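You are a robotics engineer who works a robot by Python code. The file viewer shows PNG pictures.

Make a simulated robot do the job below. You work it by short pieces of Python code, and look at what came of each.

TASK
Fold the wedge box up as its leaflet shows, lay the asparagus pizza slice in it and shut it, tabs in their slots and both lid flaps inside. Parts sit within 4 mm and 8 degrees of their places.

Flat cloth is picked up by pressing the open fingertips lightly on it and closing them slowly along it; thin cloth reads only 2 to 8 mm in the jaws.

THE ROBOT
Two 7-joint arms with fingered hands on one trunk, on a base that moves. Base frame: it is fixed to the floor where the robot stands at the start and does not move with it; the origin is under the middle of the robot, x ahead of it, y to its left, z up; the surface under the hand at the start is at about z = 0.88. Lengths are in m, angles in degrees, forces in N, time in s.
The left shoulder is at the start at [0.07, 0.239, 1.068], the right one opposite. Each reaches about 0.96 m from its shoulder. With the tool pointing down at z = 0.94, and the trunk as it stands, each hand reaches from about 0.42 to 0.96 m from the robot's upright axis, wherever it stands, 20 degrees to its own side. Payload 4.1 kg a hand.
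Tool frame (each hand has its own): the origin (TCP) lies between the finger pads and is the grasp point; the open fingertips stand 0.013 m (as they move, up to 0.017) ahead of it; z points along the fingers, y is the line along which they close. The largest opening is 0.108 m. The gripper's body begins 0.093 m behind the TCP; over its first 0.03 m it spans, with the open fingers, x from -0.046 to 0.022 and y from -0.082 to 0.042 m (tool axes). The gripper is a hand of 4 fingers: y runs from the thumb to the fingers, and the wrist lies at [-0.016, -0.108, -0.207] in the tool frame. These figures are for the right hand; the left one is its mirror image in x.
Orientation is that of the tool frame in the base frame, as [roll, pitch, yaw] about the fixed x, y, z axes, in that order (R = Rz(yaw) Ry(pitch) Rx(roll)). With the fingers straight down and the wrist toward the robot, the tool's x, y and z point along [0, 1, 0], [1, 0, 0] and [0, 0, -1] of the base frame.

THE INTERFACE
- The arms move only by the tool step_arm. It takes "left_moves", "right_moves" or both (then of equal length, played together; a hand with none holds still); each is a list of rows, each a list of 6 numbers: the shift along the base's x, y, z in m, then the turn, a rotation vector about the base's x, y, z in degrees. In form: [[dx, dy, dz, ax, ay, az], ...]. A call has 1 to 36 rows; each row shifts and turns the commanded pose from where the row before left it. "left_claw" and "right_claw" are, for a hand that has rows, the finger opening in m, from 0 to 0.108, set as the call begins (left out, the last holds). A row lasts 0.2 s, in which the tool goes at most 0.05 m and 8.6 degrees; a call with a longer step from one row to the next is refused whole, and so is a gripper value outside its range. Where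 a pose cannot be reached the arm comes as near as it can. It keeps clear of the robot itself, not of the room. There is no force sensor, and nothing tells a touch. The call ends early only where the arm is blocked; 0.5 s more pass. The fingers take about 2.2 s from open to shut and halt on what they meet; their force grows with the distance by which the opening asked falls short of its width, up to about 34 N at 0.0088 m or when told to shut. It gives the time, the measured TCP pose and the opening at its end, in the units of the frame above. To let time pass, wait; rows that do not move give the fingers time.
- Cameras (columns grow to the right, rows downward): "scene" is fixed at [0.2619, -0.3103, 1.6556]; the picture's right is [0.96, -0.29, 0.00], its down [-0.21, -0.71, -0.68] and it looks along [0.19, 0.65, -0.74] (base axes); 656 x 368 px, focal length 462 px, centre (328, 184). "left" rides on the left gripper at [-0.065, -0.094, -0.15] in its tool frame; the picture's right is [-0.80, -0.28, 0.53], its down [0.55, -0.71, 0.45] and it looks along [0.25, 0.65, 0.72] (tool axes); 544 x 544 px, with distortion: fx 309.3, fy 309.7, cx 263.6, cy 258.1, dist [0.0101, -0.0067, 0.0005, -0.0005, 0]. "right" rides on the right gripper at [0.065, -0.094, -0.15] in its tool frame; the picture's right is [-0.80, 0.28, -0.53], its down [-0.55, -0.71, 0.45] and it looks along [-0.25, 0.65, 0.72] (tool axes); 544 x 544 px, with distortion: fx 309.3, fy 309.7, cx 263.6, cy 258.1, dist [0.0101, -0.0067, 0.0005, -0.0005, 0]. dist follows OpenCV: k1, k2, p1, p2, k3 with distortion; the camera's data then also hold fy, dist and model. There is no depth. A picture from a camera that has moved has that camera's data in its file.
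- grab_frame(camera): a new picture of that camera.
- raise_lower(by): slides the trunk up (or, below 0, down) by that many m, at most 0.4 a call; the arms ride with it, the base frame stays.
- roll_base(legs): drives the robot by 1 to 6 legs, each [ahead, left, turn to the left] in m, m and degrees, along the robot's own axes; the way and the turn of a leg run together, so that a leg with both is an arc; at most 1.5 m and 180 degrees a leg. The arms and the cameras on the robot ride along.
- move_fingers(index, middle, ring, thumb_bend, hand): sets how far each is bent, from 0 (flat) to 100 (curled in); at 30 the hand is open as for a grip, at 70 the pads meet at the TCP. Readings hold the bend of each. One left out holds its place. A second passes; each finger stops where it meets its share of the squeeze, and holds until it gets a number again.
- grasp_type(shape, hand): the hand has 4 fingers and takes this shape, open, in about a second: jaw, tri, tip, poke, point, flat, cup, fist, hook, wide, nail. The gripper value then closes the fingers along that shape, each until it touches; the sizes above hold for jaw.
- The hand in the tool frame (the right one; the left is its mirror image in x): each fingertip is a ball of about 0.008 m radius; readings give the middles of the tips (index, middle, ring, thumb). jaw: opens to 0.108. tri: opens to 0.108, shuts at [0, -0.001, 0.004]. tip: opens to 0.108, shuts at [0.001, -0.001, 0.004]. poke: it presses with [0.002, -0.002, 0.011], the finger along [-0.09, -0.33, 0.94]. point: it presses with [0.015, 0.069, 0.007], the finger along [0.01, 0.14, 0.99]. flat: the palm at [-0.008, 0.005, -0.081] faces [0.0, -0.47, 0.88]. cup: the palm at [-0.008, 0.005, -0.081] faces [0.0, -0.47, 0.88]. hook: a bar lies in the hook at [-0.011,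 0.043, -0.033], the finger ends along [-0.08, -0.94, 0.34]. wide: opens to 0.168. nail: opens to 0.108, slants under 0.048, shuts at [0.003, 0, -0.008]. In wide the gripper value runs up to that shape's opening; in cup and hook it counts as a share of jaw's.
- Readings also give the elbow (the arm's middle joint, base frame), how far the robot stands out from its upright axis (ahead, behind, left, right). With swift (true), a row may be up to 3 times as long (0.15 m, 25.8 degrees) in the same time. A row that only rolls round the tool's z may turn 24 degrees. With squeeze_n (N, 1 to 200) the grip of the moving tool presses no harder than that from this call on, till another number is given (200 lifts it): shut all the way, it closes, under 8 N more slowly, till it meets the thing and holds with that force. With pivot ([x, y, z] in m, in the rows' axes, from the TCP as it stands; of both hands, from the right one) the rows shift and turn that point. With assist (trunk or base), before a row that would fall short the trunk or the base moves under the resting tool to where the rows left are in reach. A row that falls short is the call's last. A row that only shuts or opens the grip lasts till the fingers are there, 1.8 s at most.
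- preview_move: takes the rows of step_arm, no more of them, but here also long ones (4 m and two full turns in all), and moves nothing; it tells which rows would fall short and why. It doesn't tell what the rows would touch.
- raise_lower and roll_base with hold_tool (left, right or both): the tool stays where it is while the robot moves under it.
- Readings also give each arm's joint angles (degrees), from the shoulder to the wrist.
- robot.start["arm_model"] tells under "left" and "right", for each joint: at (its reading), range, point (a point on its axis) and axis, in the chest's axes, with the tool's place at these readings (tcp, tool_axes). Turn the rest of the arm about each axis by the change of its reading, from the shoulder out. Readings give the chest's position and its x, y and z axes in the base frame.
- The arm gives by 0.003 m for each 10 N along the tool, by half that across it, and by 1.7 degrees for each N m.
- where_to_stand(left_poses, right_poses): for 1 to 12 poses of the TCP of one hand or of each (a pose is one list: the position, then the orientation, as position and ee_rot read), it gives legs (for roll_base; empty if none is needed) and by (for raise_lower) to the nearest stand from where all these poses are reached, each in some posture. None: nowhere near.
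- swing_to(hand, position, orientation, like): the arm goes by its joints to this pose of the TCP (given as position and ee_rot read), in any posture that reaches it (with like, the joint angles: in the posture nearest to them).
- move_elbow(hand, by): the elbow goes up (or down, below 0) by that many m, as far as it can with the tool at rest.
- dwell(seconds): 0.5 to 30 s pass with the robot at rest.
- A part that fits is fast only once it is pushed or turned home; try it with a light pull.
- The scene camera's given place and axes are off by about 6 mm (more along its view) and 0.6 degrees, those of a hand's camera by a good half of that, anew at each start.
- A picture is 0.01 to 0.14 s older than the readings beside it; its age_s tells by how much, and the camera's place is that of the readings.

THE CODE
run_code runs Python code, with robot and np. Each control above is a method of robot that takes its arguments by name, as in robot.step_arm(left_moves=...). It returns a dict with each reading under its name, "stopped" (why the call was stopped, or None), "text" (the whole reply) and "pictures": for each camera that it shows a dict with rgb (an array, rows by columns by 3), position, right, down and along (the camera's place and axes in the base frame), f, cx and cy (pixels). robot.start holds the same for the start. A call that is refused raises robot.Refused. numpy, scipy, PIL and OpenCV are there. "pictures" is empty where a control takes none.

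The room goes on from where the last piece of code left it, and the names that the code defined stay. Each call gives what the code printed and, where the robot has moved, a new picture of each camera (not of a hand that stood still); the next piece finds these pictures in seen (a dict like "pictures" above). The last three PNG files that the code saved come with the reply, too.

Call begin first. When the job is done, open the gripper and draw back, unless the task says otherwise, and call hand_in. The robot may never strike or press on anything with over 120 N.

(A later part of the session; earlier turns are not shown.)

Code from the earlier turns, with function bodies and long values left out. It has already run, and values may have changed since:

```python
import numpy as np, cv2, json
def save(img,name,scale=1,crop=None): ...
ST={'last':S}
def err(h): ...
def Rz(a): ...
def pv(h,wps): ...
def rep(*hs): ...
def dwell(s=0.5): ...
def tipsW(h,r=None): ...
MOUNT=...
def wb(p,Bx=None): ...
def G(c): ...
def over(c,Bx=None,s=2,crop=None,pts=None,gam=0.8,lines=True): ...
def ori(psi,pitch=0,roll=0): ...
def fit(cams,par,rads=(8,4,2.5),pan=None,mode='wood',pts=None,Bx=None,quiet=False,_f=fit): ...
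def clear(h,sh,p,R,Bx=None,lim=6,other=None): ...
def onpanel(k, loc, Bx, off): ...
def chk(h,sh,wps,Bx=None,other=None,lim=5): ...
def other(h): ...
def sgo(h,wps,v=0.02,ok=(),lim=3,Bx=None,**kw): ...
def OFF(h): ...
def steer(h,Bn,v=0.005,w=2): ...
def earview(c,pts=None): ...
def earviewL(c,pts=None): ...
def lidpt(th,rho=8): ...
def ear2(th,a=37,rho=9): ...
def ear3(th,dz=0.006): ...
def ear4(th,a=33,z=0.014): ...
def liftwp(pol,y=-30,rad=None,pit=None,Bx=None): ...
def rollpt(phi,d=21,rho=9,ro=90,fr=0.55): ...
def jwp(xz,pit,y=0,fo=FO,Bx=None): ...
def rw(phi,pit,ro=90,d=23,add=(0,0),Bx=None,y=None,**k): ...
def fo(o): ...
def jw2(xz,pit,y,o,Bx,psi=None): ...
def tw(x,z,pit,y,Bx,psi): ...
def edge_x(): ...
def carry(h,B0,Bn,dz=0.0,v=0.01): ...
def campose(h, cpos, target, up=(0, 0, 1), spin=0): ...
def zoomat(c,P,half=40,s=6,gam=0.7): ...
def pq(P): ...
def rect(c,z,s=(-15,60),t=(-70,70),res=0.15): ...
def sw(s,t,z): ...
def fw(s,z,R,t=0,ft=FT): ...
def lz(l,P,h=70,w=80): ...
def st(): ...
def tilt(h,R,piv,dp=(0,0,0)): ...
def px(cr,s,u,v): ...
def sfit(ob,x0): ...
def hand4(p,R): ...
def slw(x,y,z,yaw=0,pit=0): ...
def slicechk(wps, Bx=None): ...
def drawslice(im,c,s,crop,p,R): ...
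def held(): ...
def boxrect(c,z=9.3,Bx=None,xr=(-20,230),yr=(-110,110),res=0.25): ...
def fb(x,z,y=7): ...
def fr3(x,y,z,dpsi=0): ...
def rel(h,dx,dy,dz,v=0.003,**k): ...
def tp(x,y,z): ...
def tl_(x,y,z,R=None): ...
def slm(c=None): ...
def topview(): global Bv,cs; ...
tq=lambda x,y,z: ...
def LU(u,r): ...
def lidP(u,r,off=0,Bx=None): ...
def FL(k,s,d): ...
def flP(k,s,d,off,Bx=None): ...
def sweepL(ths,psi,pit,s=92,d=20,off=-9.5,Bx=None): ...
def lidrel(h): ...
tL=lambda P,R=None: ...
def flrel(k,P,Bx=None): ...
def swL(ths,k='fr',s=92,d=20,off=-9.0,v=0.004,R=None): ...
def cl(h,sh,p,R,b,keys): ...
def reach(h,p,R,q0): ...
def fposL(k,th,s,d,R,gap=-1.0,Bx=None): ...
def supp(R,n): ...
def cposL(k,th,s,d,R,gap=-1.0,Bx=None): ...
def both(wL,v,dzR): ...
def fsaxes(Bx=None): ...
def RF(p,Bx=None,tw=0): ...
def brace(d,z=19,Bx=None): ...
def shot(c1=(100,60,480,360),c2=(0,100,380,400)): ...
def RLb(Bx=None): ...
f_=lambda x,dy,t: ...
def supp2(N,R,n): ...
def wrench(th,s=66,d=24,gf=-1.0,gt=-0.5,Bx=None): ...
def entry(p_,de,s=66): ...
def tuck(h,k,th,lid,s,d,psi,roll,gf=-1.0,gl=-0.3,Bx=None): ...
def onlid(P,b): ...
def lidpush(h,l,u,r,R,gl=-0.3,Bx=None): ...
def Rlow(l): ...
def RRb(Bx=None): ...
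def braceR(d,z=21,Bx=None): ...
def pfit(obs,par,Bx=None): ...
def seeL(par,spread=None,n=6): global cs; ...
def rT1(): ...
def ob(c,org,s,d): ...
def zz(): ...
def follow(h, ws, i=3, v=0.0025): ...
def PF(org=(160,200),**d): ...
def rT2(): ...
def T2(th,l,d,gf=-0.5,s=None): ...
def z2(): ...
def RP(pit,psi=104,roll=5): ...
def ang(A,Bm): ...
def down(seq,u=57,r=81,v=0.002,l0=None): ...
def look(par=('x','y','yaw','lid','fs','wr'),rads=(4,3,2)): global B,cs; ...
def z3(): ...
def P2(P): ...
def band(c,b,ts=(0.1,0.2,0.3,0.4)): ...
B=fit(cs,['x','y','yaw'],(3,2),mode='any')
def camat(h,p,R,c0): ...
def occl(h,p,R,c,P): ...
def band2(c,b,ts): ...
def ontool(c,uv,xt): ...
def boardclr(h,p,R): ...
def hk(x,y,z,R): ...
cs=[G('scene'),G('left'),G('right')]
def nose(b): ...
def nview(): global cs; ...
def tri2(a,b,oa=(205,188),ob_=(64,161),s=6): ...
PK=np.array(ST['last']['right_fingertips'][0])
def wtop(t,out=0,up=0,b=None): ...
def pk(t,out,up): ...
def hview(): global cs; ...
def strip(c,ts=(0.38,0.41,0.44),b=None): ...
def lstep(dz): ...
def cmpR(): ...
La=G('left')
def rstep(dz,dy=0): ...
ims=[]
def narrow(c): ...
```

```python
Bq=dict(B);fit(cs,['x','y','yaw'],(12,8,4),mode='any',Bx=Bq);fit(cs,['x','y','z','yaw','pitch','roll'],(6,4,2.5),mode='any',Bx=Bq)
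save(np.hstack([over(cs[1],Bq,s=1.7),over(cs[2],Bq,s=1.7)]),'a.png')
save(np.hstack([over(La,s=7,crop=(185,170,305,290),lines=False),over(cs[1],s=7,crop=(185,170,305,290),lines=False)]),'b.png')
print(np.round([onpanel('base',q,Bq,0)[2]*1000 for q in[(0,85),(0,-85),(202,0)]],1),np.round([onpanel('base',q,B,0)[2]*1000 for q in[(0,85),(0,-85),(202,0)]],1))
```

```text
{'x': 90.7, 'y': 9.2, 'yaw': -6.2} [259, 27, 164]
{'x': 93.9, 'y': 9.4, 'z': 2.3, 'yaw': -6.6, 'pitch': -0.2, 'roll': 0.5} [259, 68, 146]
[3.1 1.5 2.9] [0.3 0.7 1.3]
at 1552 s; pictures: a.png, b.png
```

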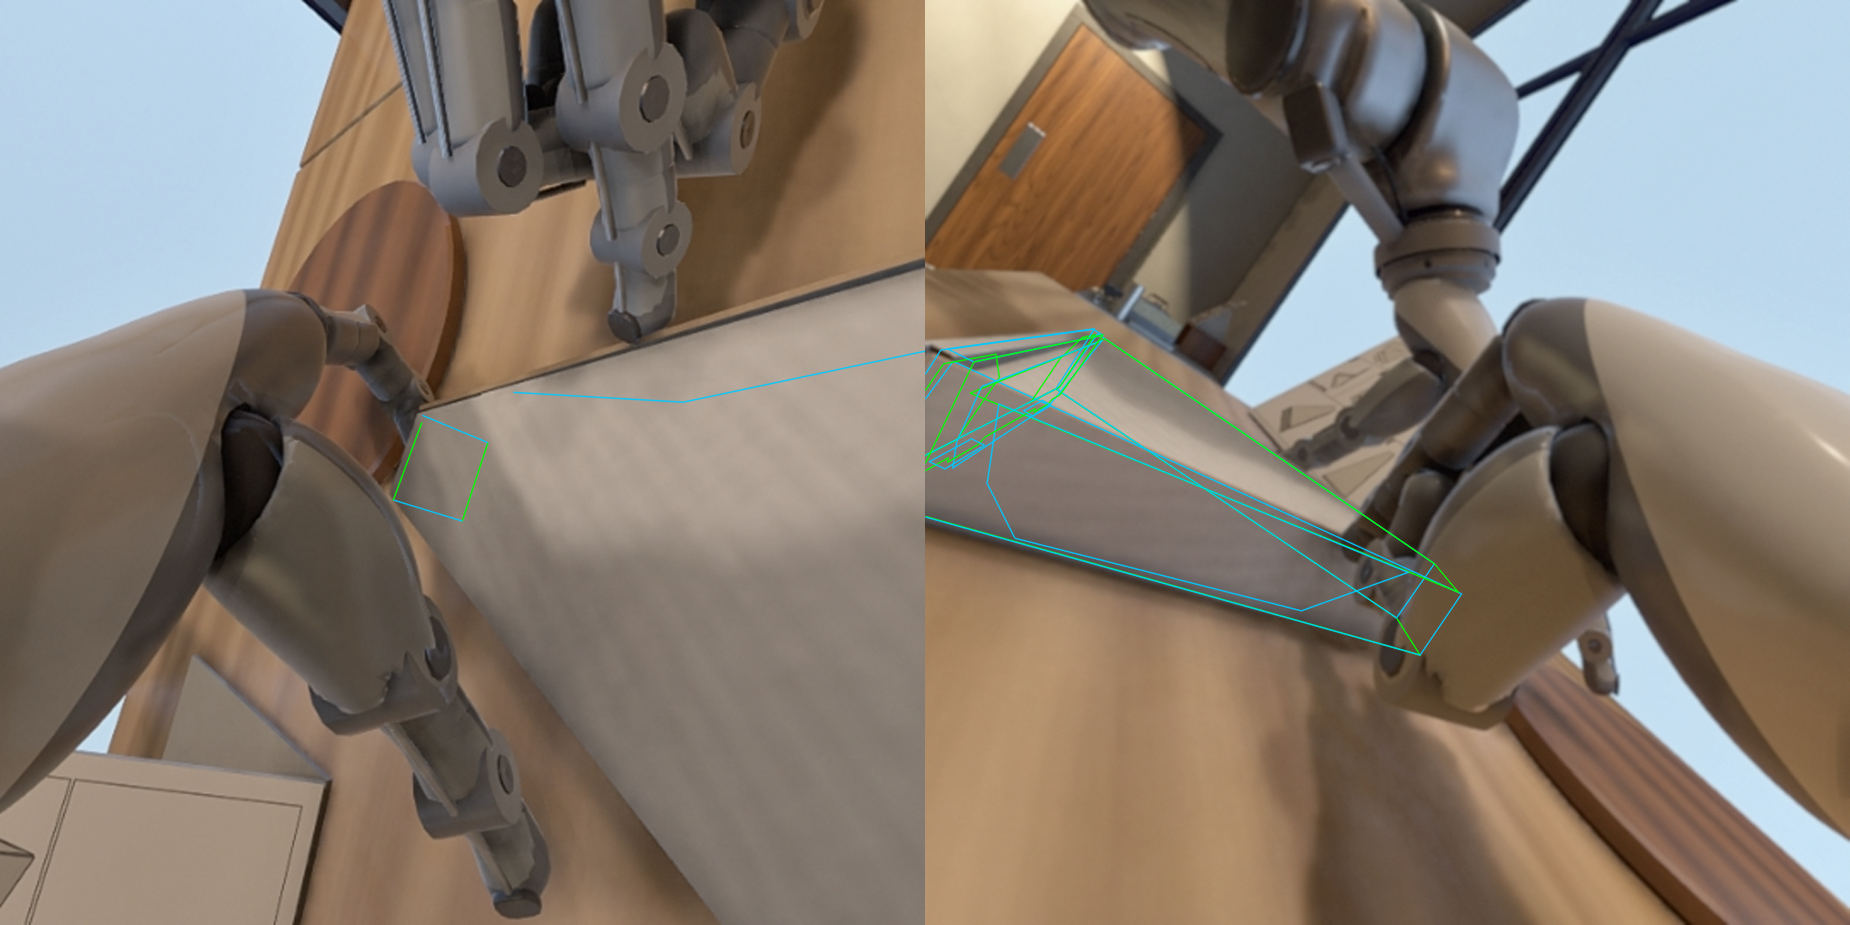

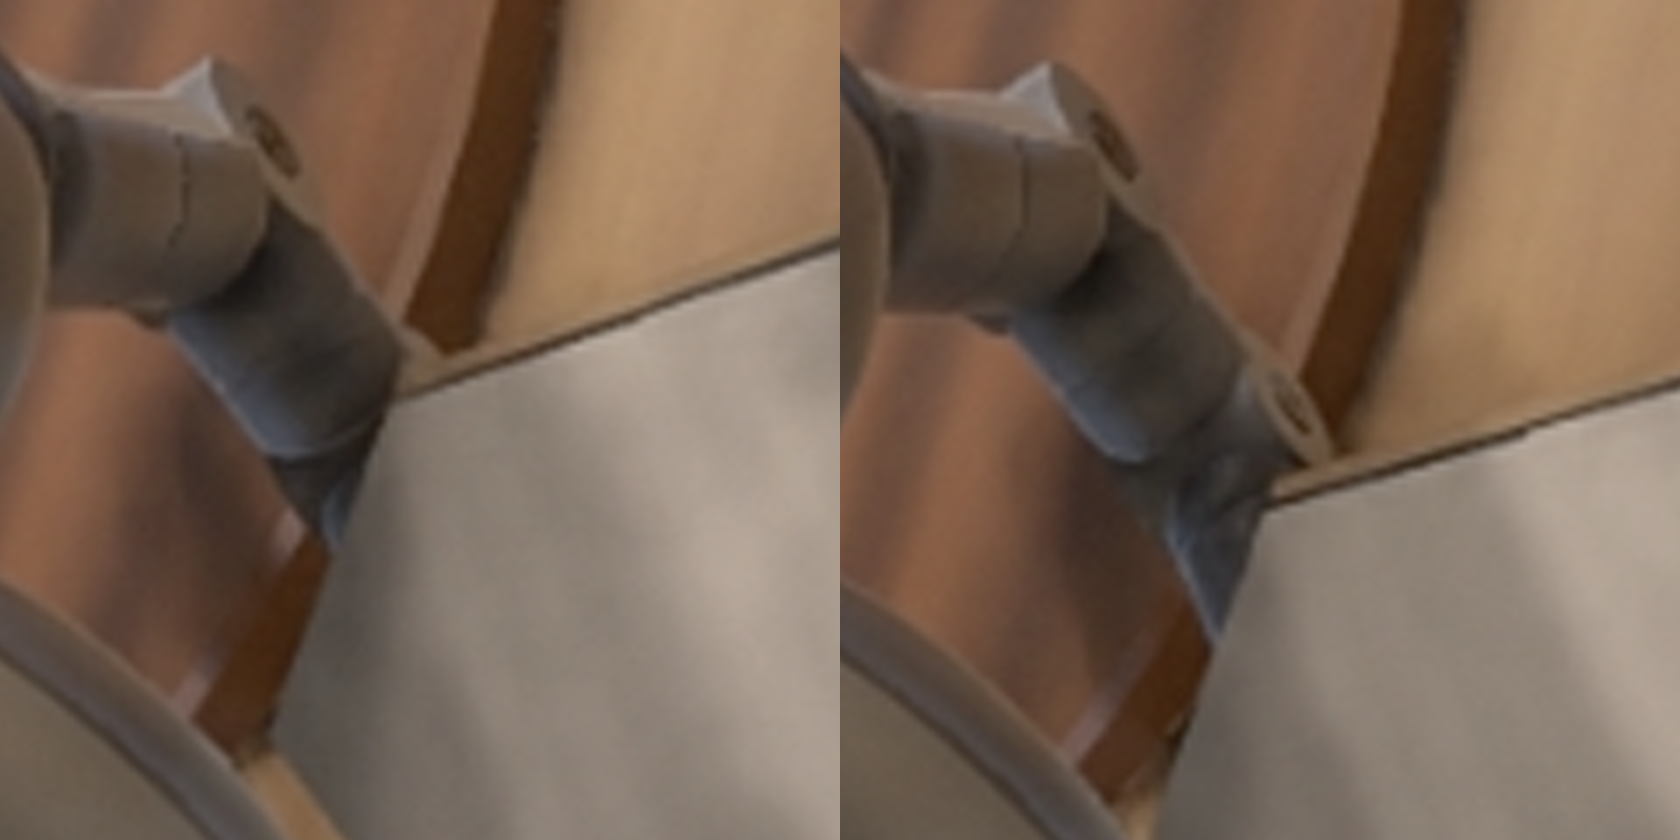

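```python
rel('left',0,0,-11.5,v=0.002);dwell(0.4)
rel('right',0,-1,14,v=0.003);rel('right',0,-8,12,v=0.006);dwell(0.5)
cs=[G('scene'),G('left'),G('right')]
B0=dict(B)
B['yaw']=-6.8;B['y']=0.008;fit(cs,['x','y','yaw'],(8,4,2.5),mode='any');print(strip(cs[1]),np.round(wb(tipsW('left')),1))
for psi in(19,30,40):
  for ro in(-10,-20,15):
    R=Rz(B['yaw'])@ori(psi,-12,ro);p=wtop(0.58,0,8)-R@PK
    print(psi,ro,np.round(wb(p+R@MOUNT['right'][0])),clear('right','poke',p,R,B,25,other('right')),pv('right',[(p+[0,-0.04,0.04],R),(p,R)])[:30])
save(np.hstack([over(cs[1],s=1.7),over(cs[2],s=1.7)]),'a.png')
```

```text
Traceback (most recent call last):
  File "code327", line 1, in <module>
    rel('left',0,0,-11.5,v=0.002);dwell(0.4)
                                  ~~~~~^^^^^
  File "code16", line 2, in dwell
    def dwell(s=0.5): return upd(robot.dwell(seconds=s))
                                 ~~~~~~~~~~~^^^^^^^^^^^
Refused: 0.4 is not a number from 0.5 to 30
at 1553 s; pictures: scene, left
```

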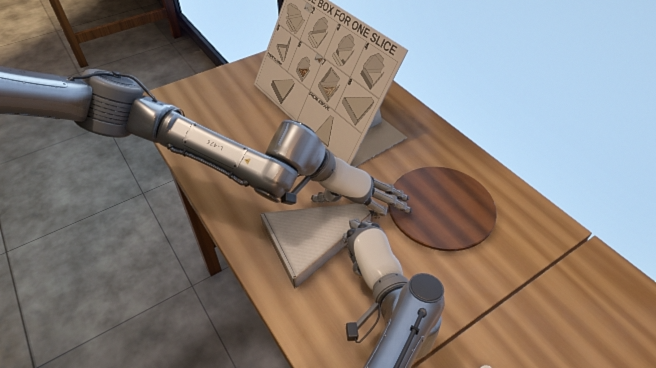

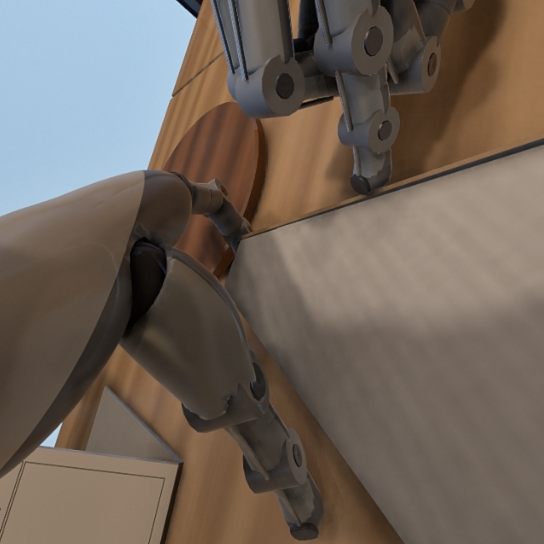

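```python
rel('right',0,-1,14,v=0.003);rel('right',0,-8,12,v=0.006);dwell(0.5)
cs=[G('scene'),G('left'),G('right')]
B0=dict(B)
B['yaw']=-6.8;B['y']=0.008;fit(cs,['x','y','yaw'],(8,4,2.5),mode='any');print(strip(cs[1]),np.round(wb(tipsW('left')),1))
for psi in(19,30,40):
  for ro in(-15,0,15,25):
    R=Rz(B['yaw'])@ori(psi,-12,ro);p=wtop(0.58,0,8)-R@PK
    print(psi,ro,np.round(wb(p+R@MOUNT['right'][0])),[s for s in clear('right','poke',p,R,B,25,other('right')) if 'other' in s],pv('right',[(p+[0,-0.04,0.04],R),(p,R)])[:30])
save(np.hstack([over(cs[1],s=1.7),over(cs[2],s=1.7)]),'a.png')
```

```text
{'x': 91.1, 'y': 9.8, 'yaw': -7.6} [250, 50, 110]
[(-1.9, 3.2), (-1.7, 3.08), (-1.6, 2.88)] [[203.8  -7.6  24. ]
 [276.3 -41.6  32.5]
 [284.3 -17.6  43.7]
 [123.6  81.6  20.2]]
19 -15 [-28.  11. 154.] ['idx-other.idx 37', 'idx-other.th 11', 'idx-other.palm -1', 'curl-other.th 29', 'curl-other.palm 17', 'th-other.cam 0', 'palm-other.th 19', 'palm-other.palm 2', 'palm-other.cam -7', 'cam-other.cam 24'] every row is in reach
19 0 [-20. -26. 175.] ['idx-other.idx 36', 'idx-other.th 27', 'idx-other.palm 14', 'curl-other.palm 31', 'th-other.cam 28', 'palm-other.th 36', 'palm-other.palm 22', 'palm-other.cam 26', 'cam-other.cam 27'] every row is in reach
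19 15 [ -9. -66. 185.] ['idx-other.idx 36', 'idx-other.palm 24'] every row is in reach
19 25 [  1. -94. 186.] ['idx-other.idx 37', 'idx-other.palm 29'] every row is in reach
30 -15 [-36. -18. 154.] ['idx-other.idx 40', 'idx-other.th 13', 'idx-other.palm 1', 'curl-other.th 29', 'curl-other.palm 17', 'th-other.cam 10', 'palm-other.th 24', 'palm-other.palm 6', 'palm-other.cam 4', 'cam-other.cam 34'] every row is in reach
30 0 [-21. -53. 175.] ['idx-other.idx 37', 'idx-other.th 25', 'idx-other.palm 13', 'curl-other.palm 28', 'th-other.cam 37', 'palm-other.th 36', 'palm-other.palm 22', 'palm-other.cam 35'] every row is in reach
30 15 [ -2. -90. 185.] ['idx-other.idx 34', 'idx-other.th 37', 'idx-other.palm 20', 'curl-other.palm 35', 'palm-other.palm 38'] every row is in reach
30 25 [  12. -115.  186.] ['idx-other.idx 34', 'idx-other.palm 24', 'curl-other.palm 38'] every row is in reach
40 -15 [-38. -45. 154.] ['idx-other.th 15', 'idx-other.palm 4', 'curl-other.th 29', 'curl-other.palm 18', 'th-other.cam 20', 'palm-other.th 28', 'palm-other.palm 11', 'palm-other.cam 12'] every row is in reach
40 0 [-18. -77. 175.] ['idx-other.idx 38', 'idx-other.th 23', 'idx-other.palm 12', 'curl-other.th 39', 'curl-other.palm 25', 'palm-other.th 37', 'palm-other.palm 23'] every row is in reach
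40 15 [   8. -110.  185.] ['idx-other.idx 33', 'idx-other.th 33', 'idx-other.palm 17', 'curl-other.idx 39', 'curl-other.palm 30', 'palm-other.palm 35'] every row is in reach
40 25 [  26. -132.  186.] ['idx-other.idx 31', 'idx-other.th 39', 'idx-other.palm 20', 'curl-other.idx 38', 'curl-other.palm 32'] every row is in reach
at 1556 s; pictures: scene, right, a.png
```

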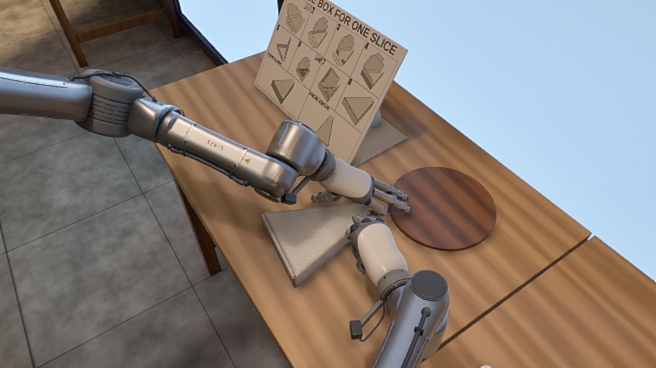

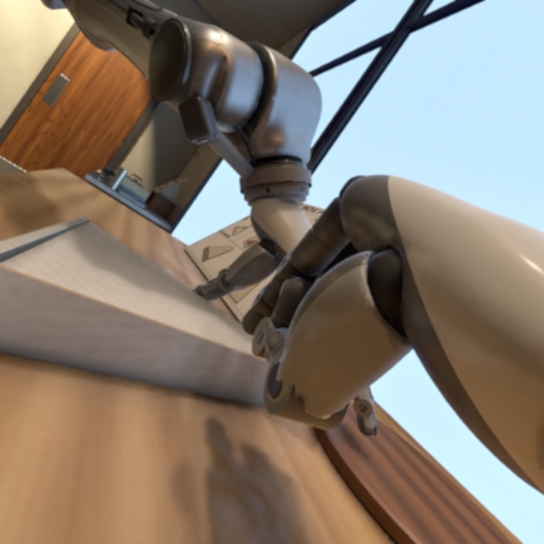

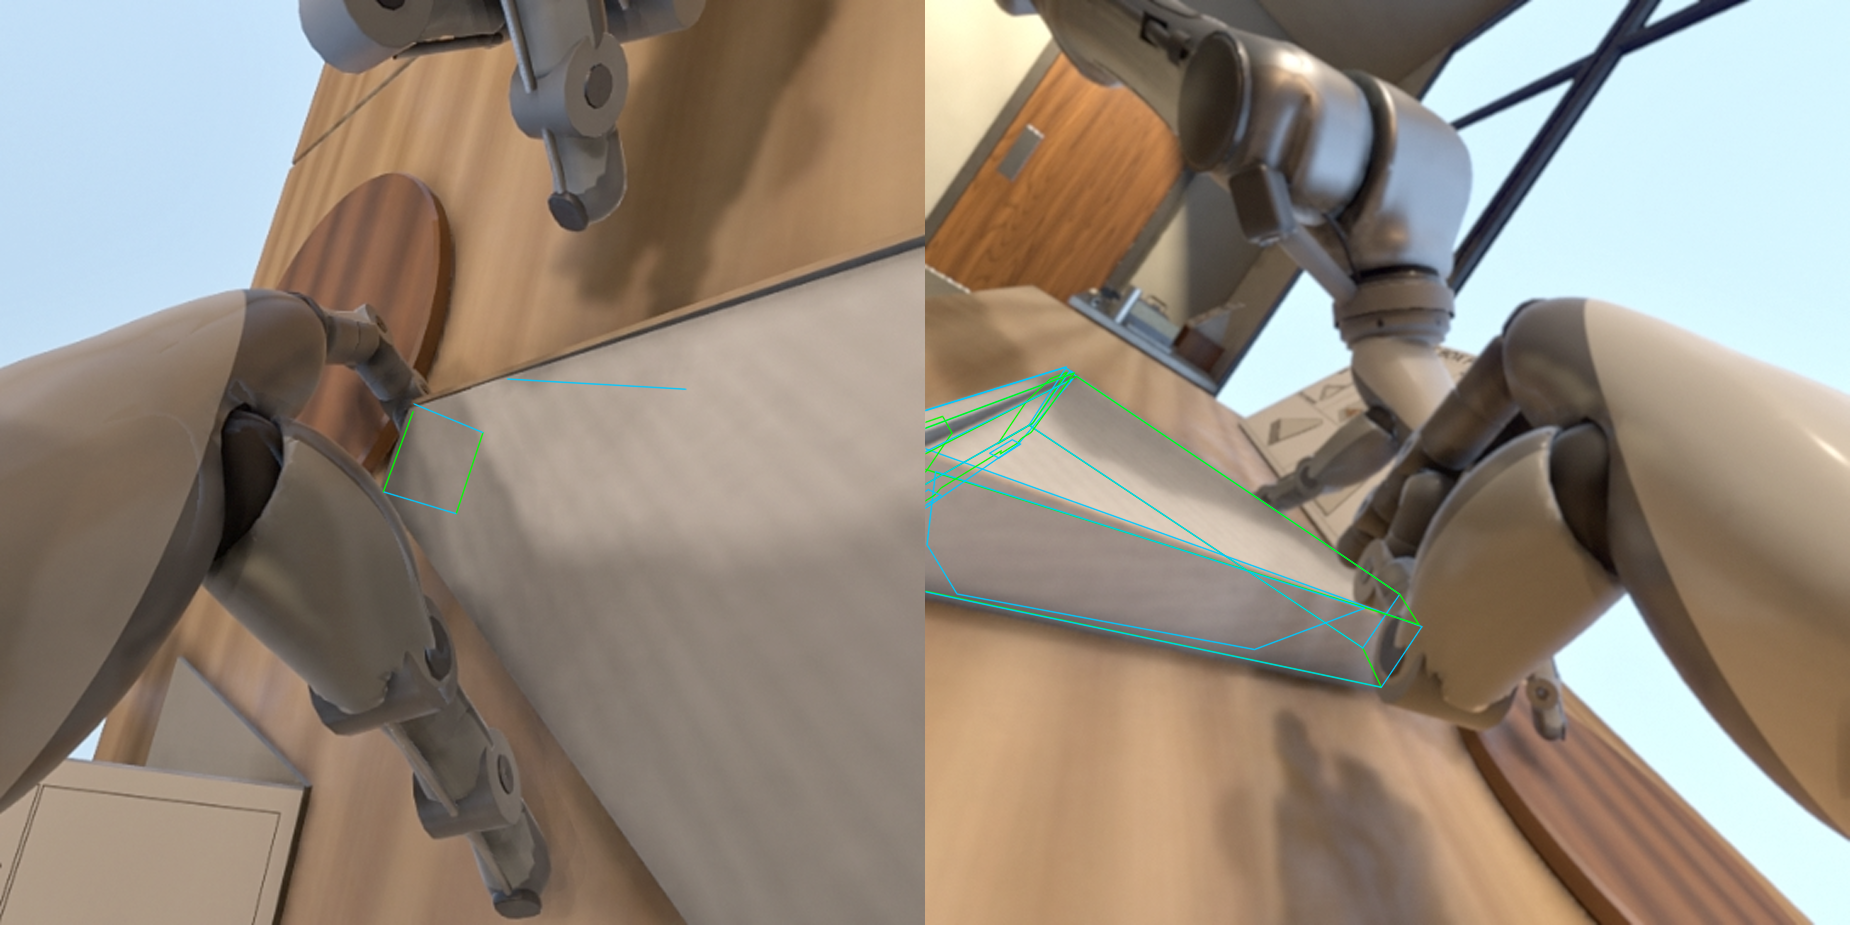

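```python
rel('left',0,8.5,-0.5,v=0.002);rel('left',-8,0,0,v=0.002)
RQ=Rz(B['yaw'])@ori(22,-18,18)
NL=PK+np.array([0,0.003,0.0105])
def pn(t,out,up): return (wtop(t,out,up)-RQ@NL,RQ)
w=[pn(0.56,45,45),pn(0.56,0,14)]
print(pv('right',w),chk('right','poke',w,None,other('right'),15))
sgo('right',w,v=0.012,w=2.5);dwell(1);rep();hview();print(strip(cs[1]))
save(np.hstack([over(cs[1],s=1.7),over(cs[2],s=1.7)]),'b.png')
```

```text
every row is in reach {'idx-wr': 15.0}
left [269.8  22.1   9.5] [-179.9  -15.1   44.3] open 0.1055 err [ 3.   4.1 -1.9] [ 0.1 -0.   0.1] q [48.2, 24.3, -66.5, 77.4, 27.0, -47.9, 21.2]
right [196.4 -59.5  63.4] [161.3 -16.7 110.1] open 0.0002 err [ 3.8 -0.3  2.3] [-0.4  0.  -0. ] q [17.0, 12.8, -30.6, 101.0, 12.0, -50.6, 29.5]
right tip [113.2 -51.5  61.1] out 5.0 [0.0023, 0.0002, 0.0033] left [195.1   3.2  23.8] [-0.0093, 0.0354, -0.0174]
[276, 77, 456, 257]
[151, 241, 331, 421]
[(2.1, 2.89), (2.0, 2.77), (1.9, 2.74)]
at 1567 s; pictures: scene, right, left, a.png, b.png
```

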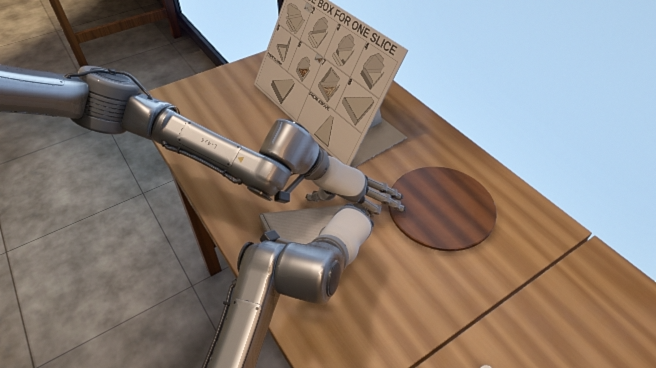

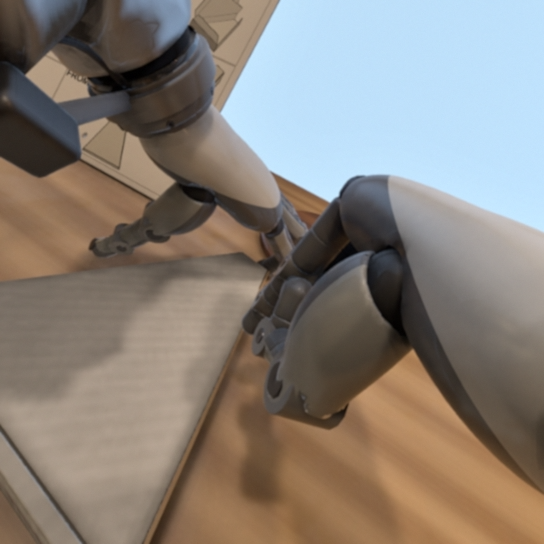

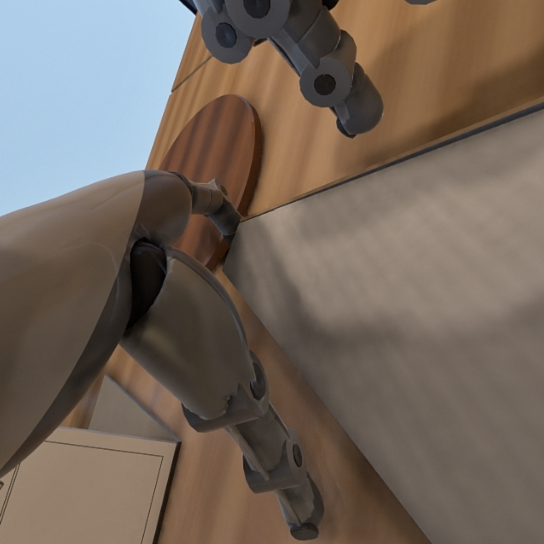

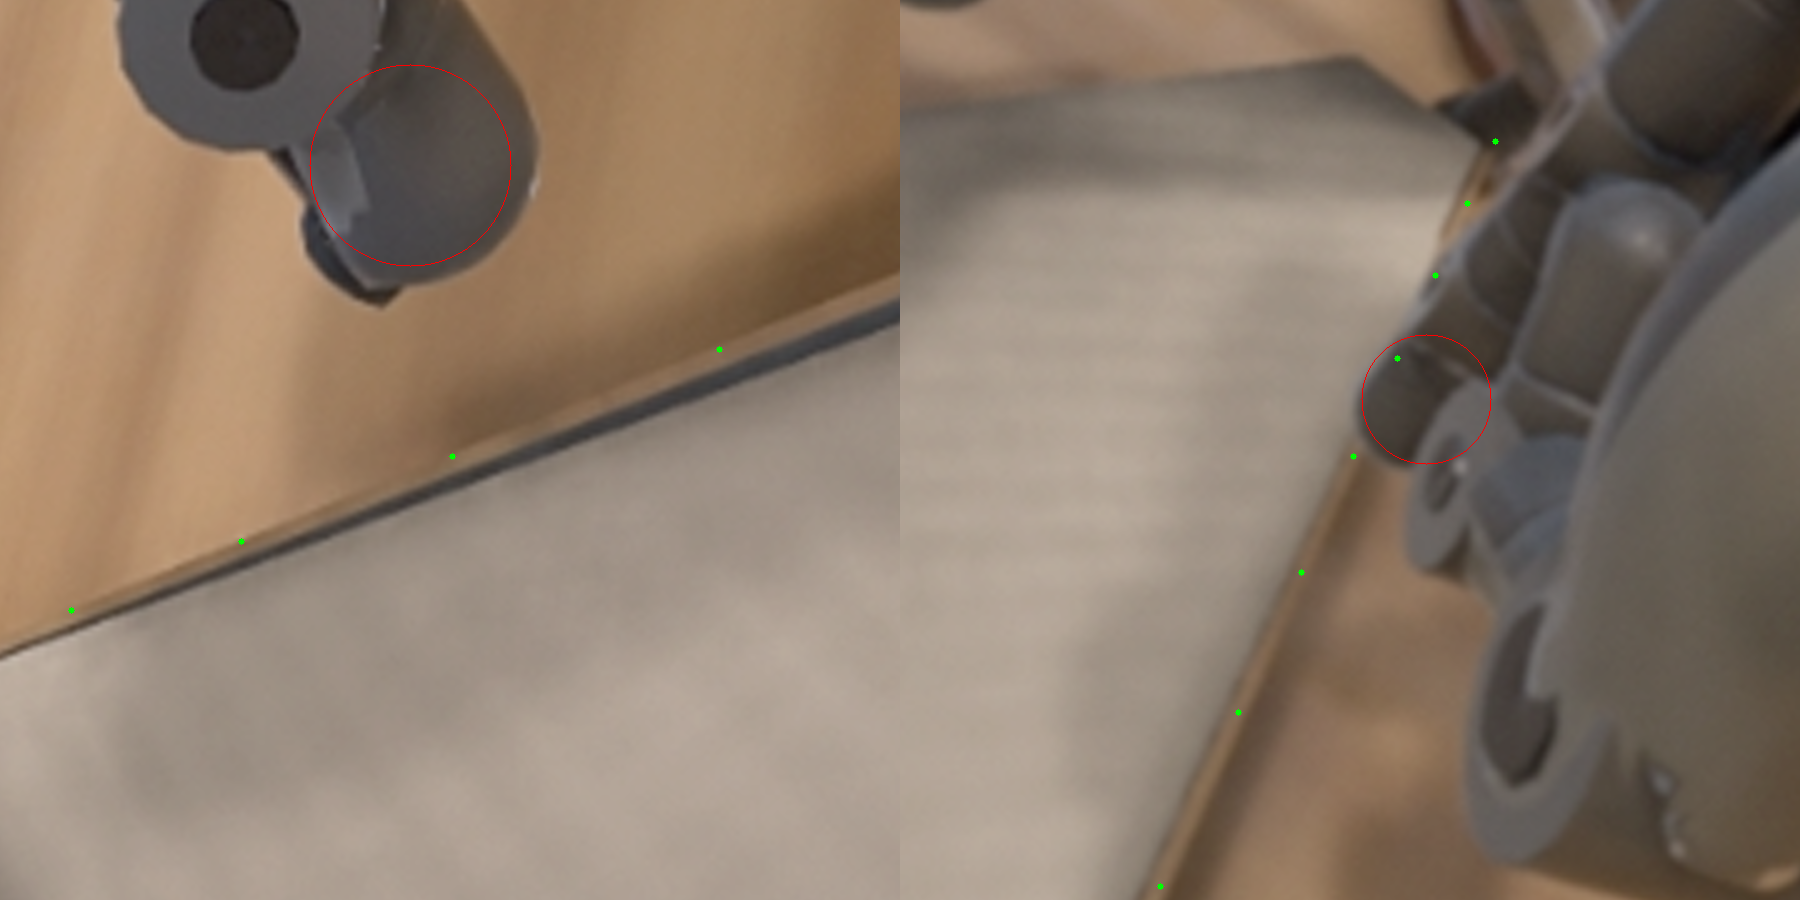

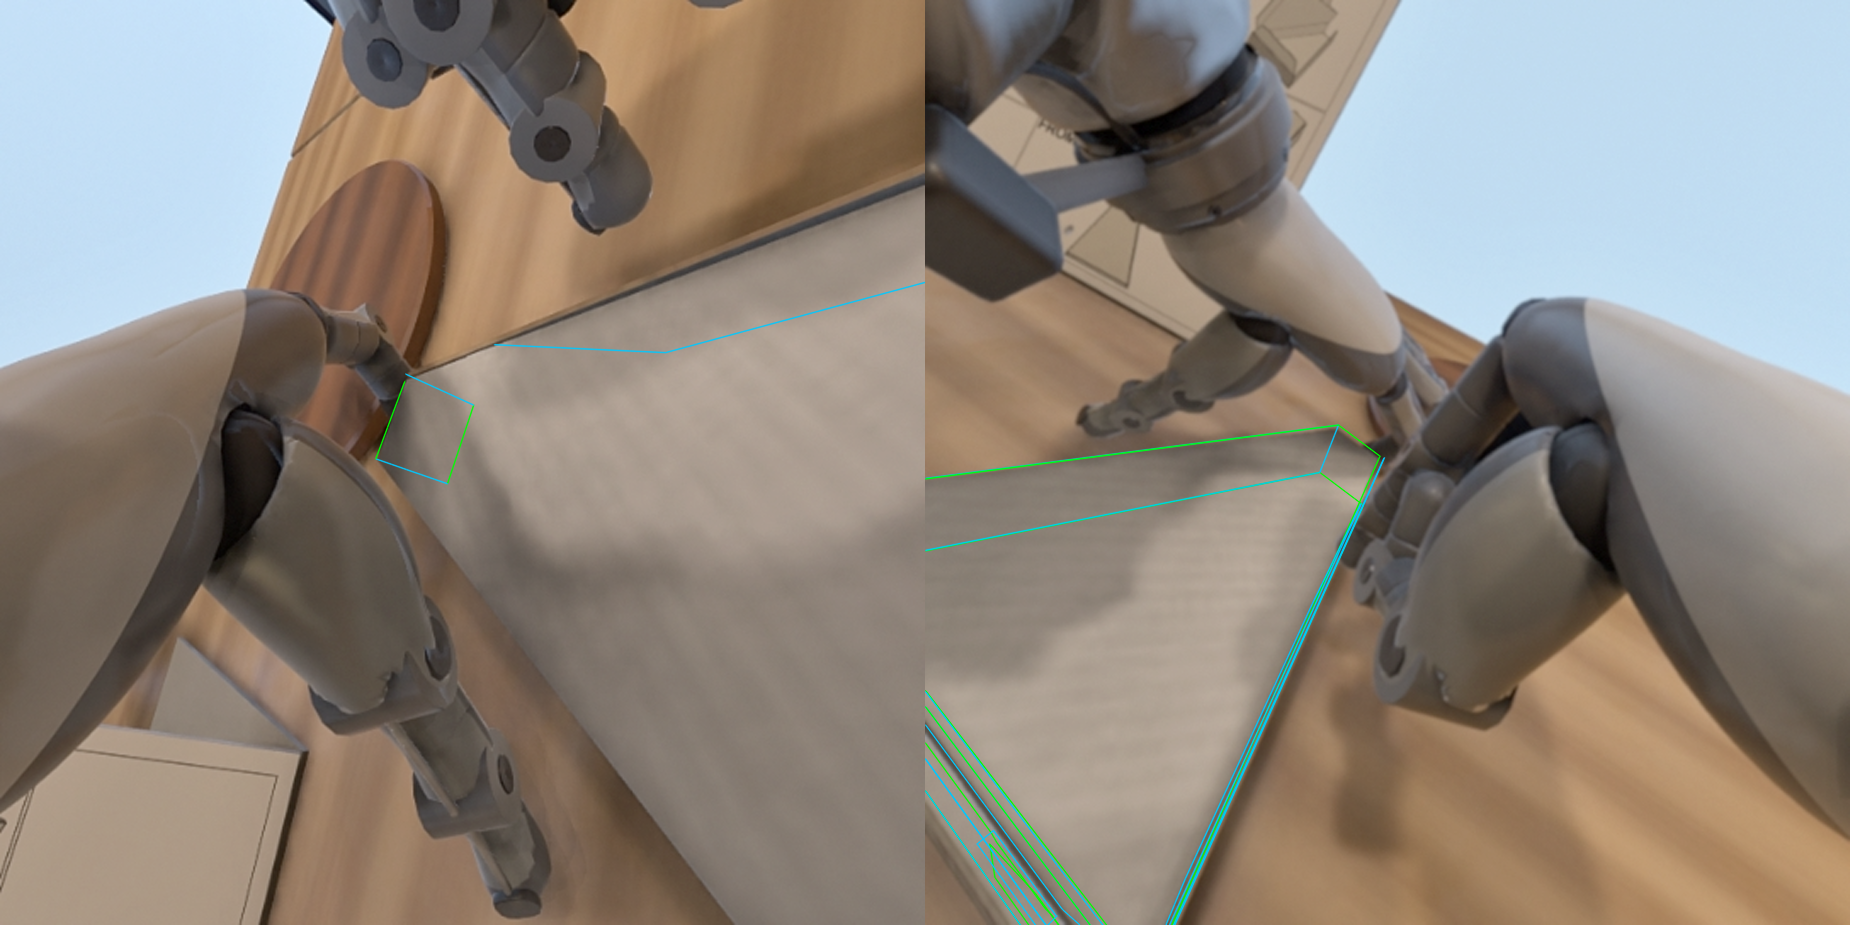

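```python
rel('right',-1.0,3.0,-12,v=0.002);dwell(1);rep('right');hview();print(strip(cs[1]))
```

```text
right [193.3 -57.9  52.2] [161.3 -16.7 110.1] open 0.0002 err [ 1.3 -1.9  3.1] [-0.4  0.  -0. ] q [16.5, 12.2, -30.9, 99.5, 11.5, -49.0, 29.2]
right tip [109.9 -50.4  49.9] out 2.9 [0.0023, 0.0002, 0.0033] left [195.1   3.2  23.8] [-0.0093, 0.0354, -0.0174]
[276, 77, 456, 257]
[158, 233, 338, 413]
[(2.1, 2.89), (2.0, 2.77), (1.9, 2.74)]
at 1570 s; pictures: scene, right, a.png
```

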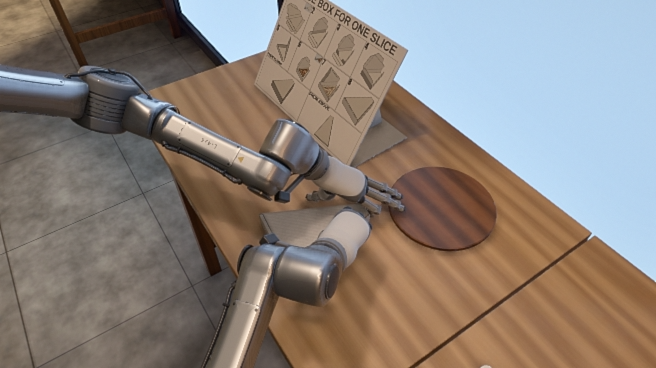

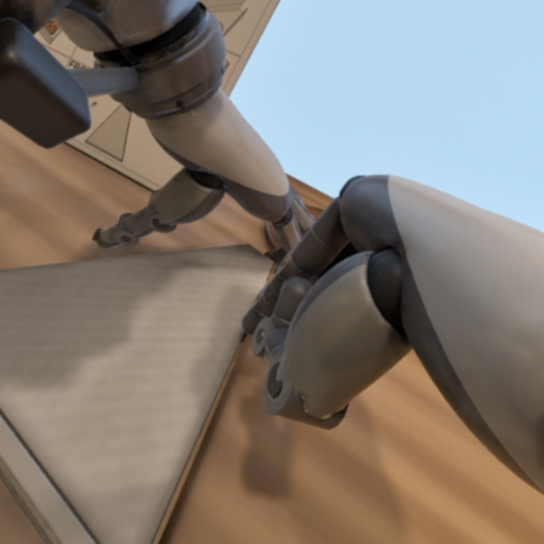

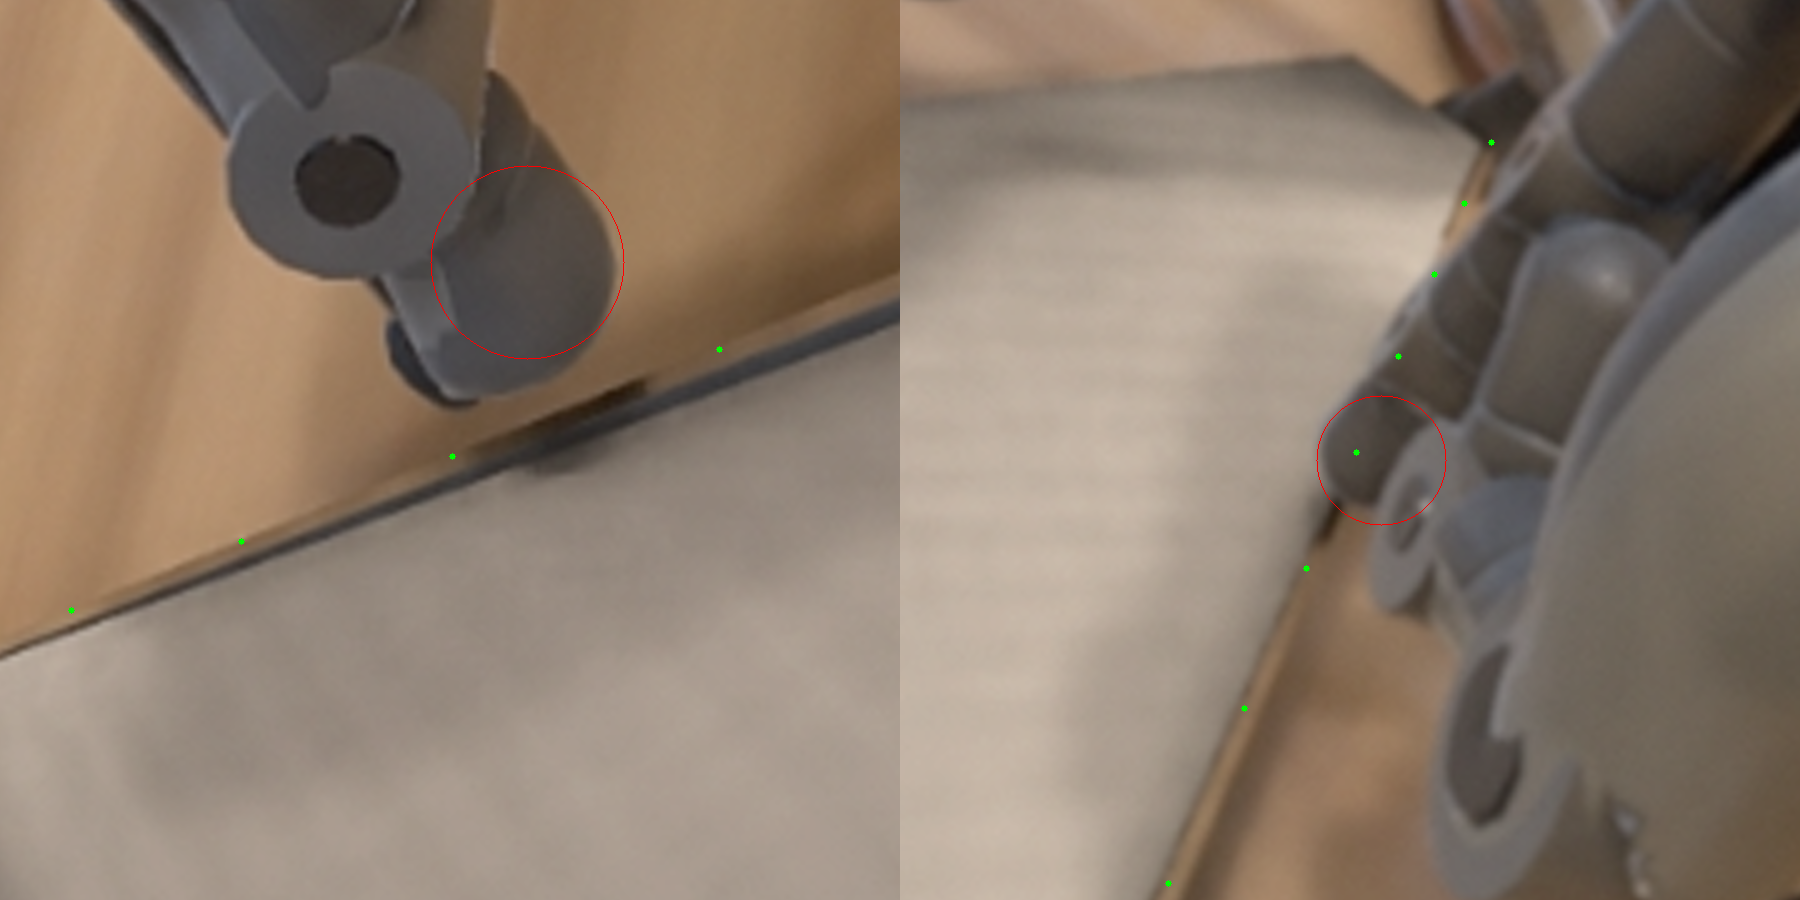

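```python
rel('right',-0.3,1.0,-4,v=0.0012);dwell(0.8);rep('right');hview();a1=cs
rel('right',0,0,-2,v=0.001);dwell(0.8);rep('right');hview();print(strip(cs[1]))
save(np.hstack([over(a1[1],s=8,crop=(330,115,440,195),lines=False),over(cs[1],s=8,crop=(330,115,440,195),lines=False)]),'b.png')
```

```text
right [193.1 -55.5  47.6] [161.3 -16.7 110.2] open 0.0002 err [ 1.3 -0.5  2.5] [-0.4  0.   0.1] q [16.3, 12.0, -31.0, 99.0, 11.2, -48.4, 29.1]
right tip [109.4 -48.   45.3] out 0.5 [0.0023, 0.0002, 0.0033] left [195.1   3.3  23.8] [-0.0093, 0.0354, -0.0174]
[276, 77, 456, 257]
[163, 228, 343, 408]
right [193.9 -57.1  46. ] [161.3 -16.7 110.2] open 0.0002 err [ 2.1 -2.   2.9] [-0.4  0.   0.1] q [16.1, 12.0, -31.0, 98.8, 11.2, -48.1, 29.0]
right tip [110.4 -49.5  43.7] out 2.2 [0.0023, 0.0002, 0.0033] left [195.1   3.3  23.8] [-0.0093, 0.0354, -0.0174]
[276, 77, 456, 257]
[165, 223, 345, 403]
[(2.1, 2.94), (1.9, 2.77), (1.9, 2.74)]
at 1573 s; pictures: scene, right, a.png, b.png
```

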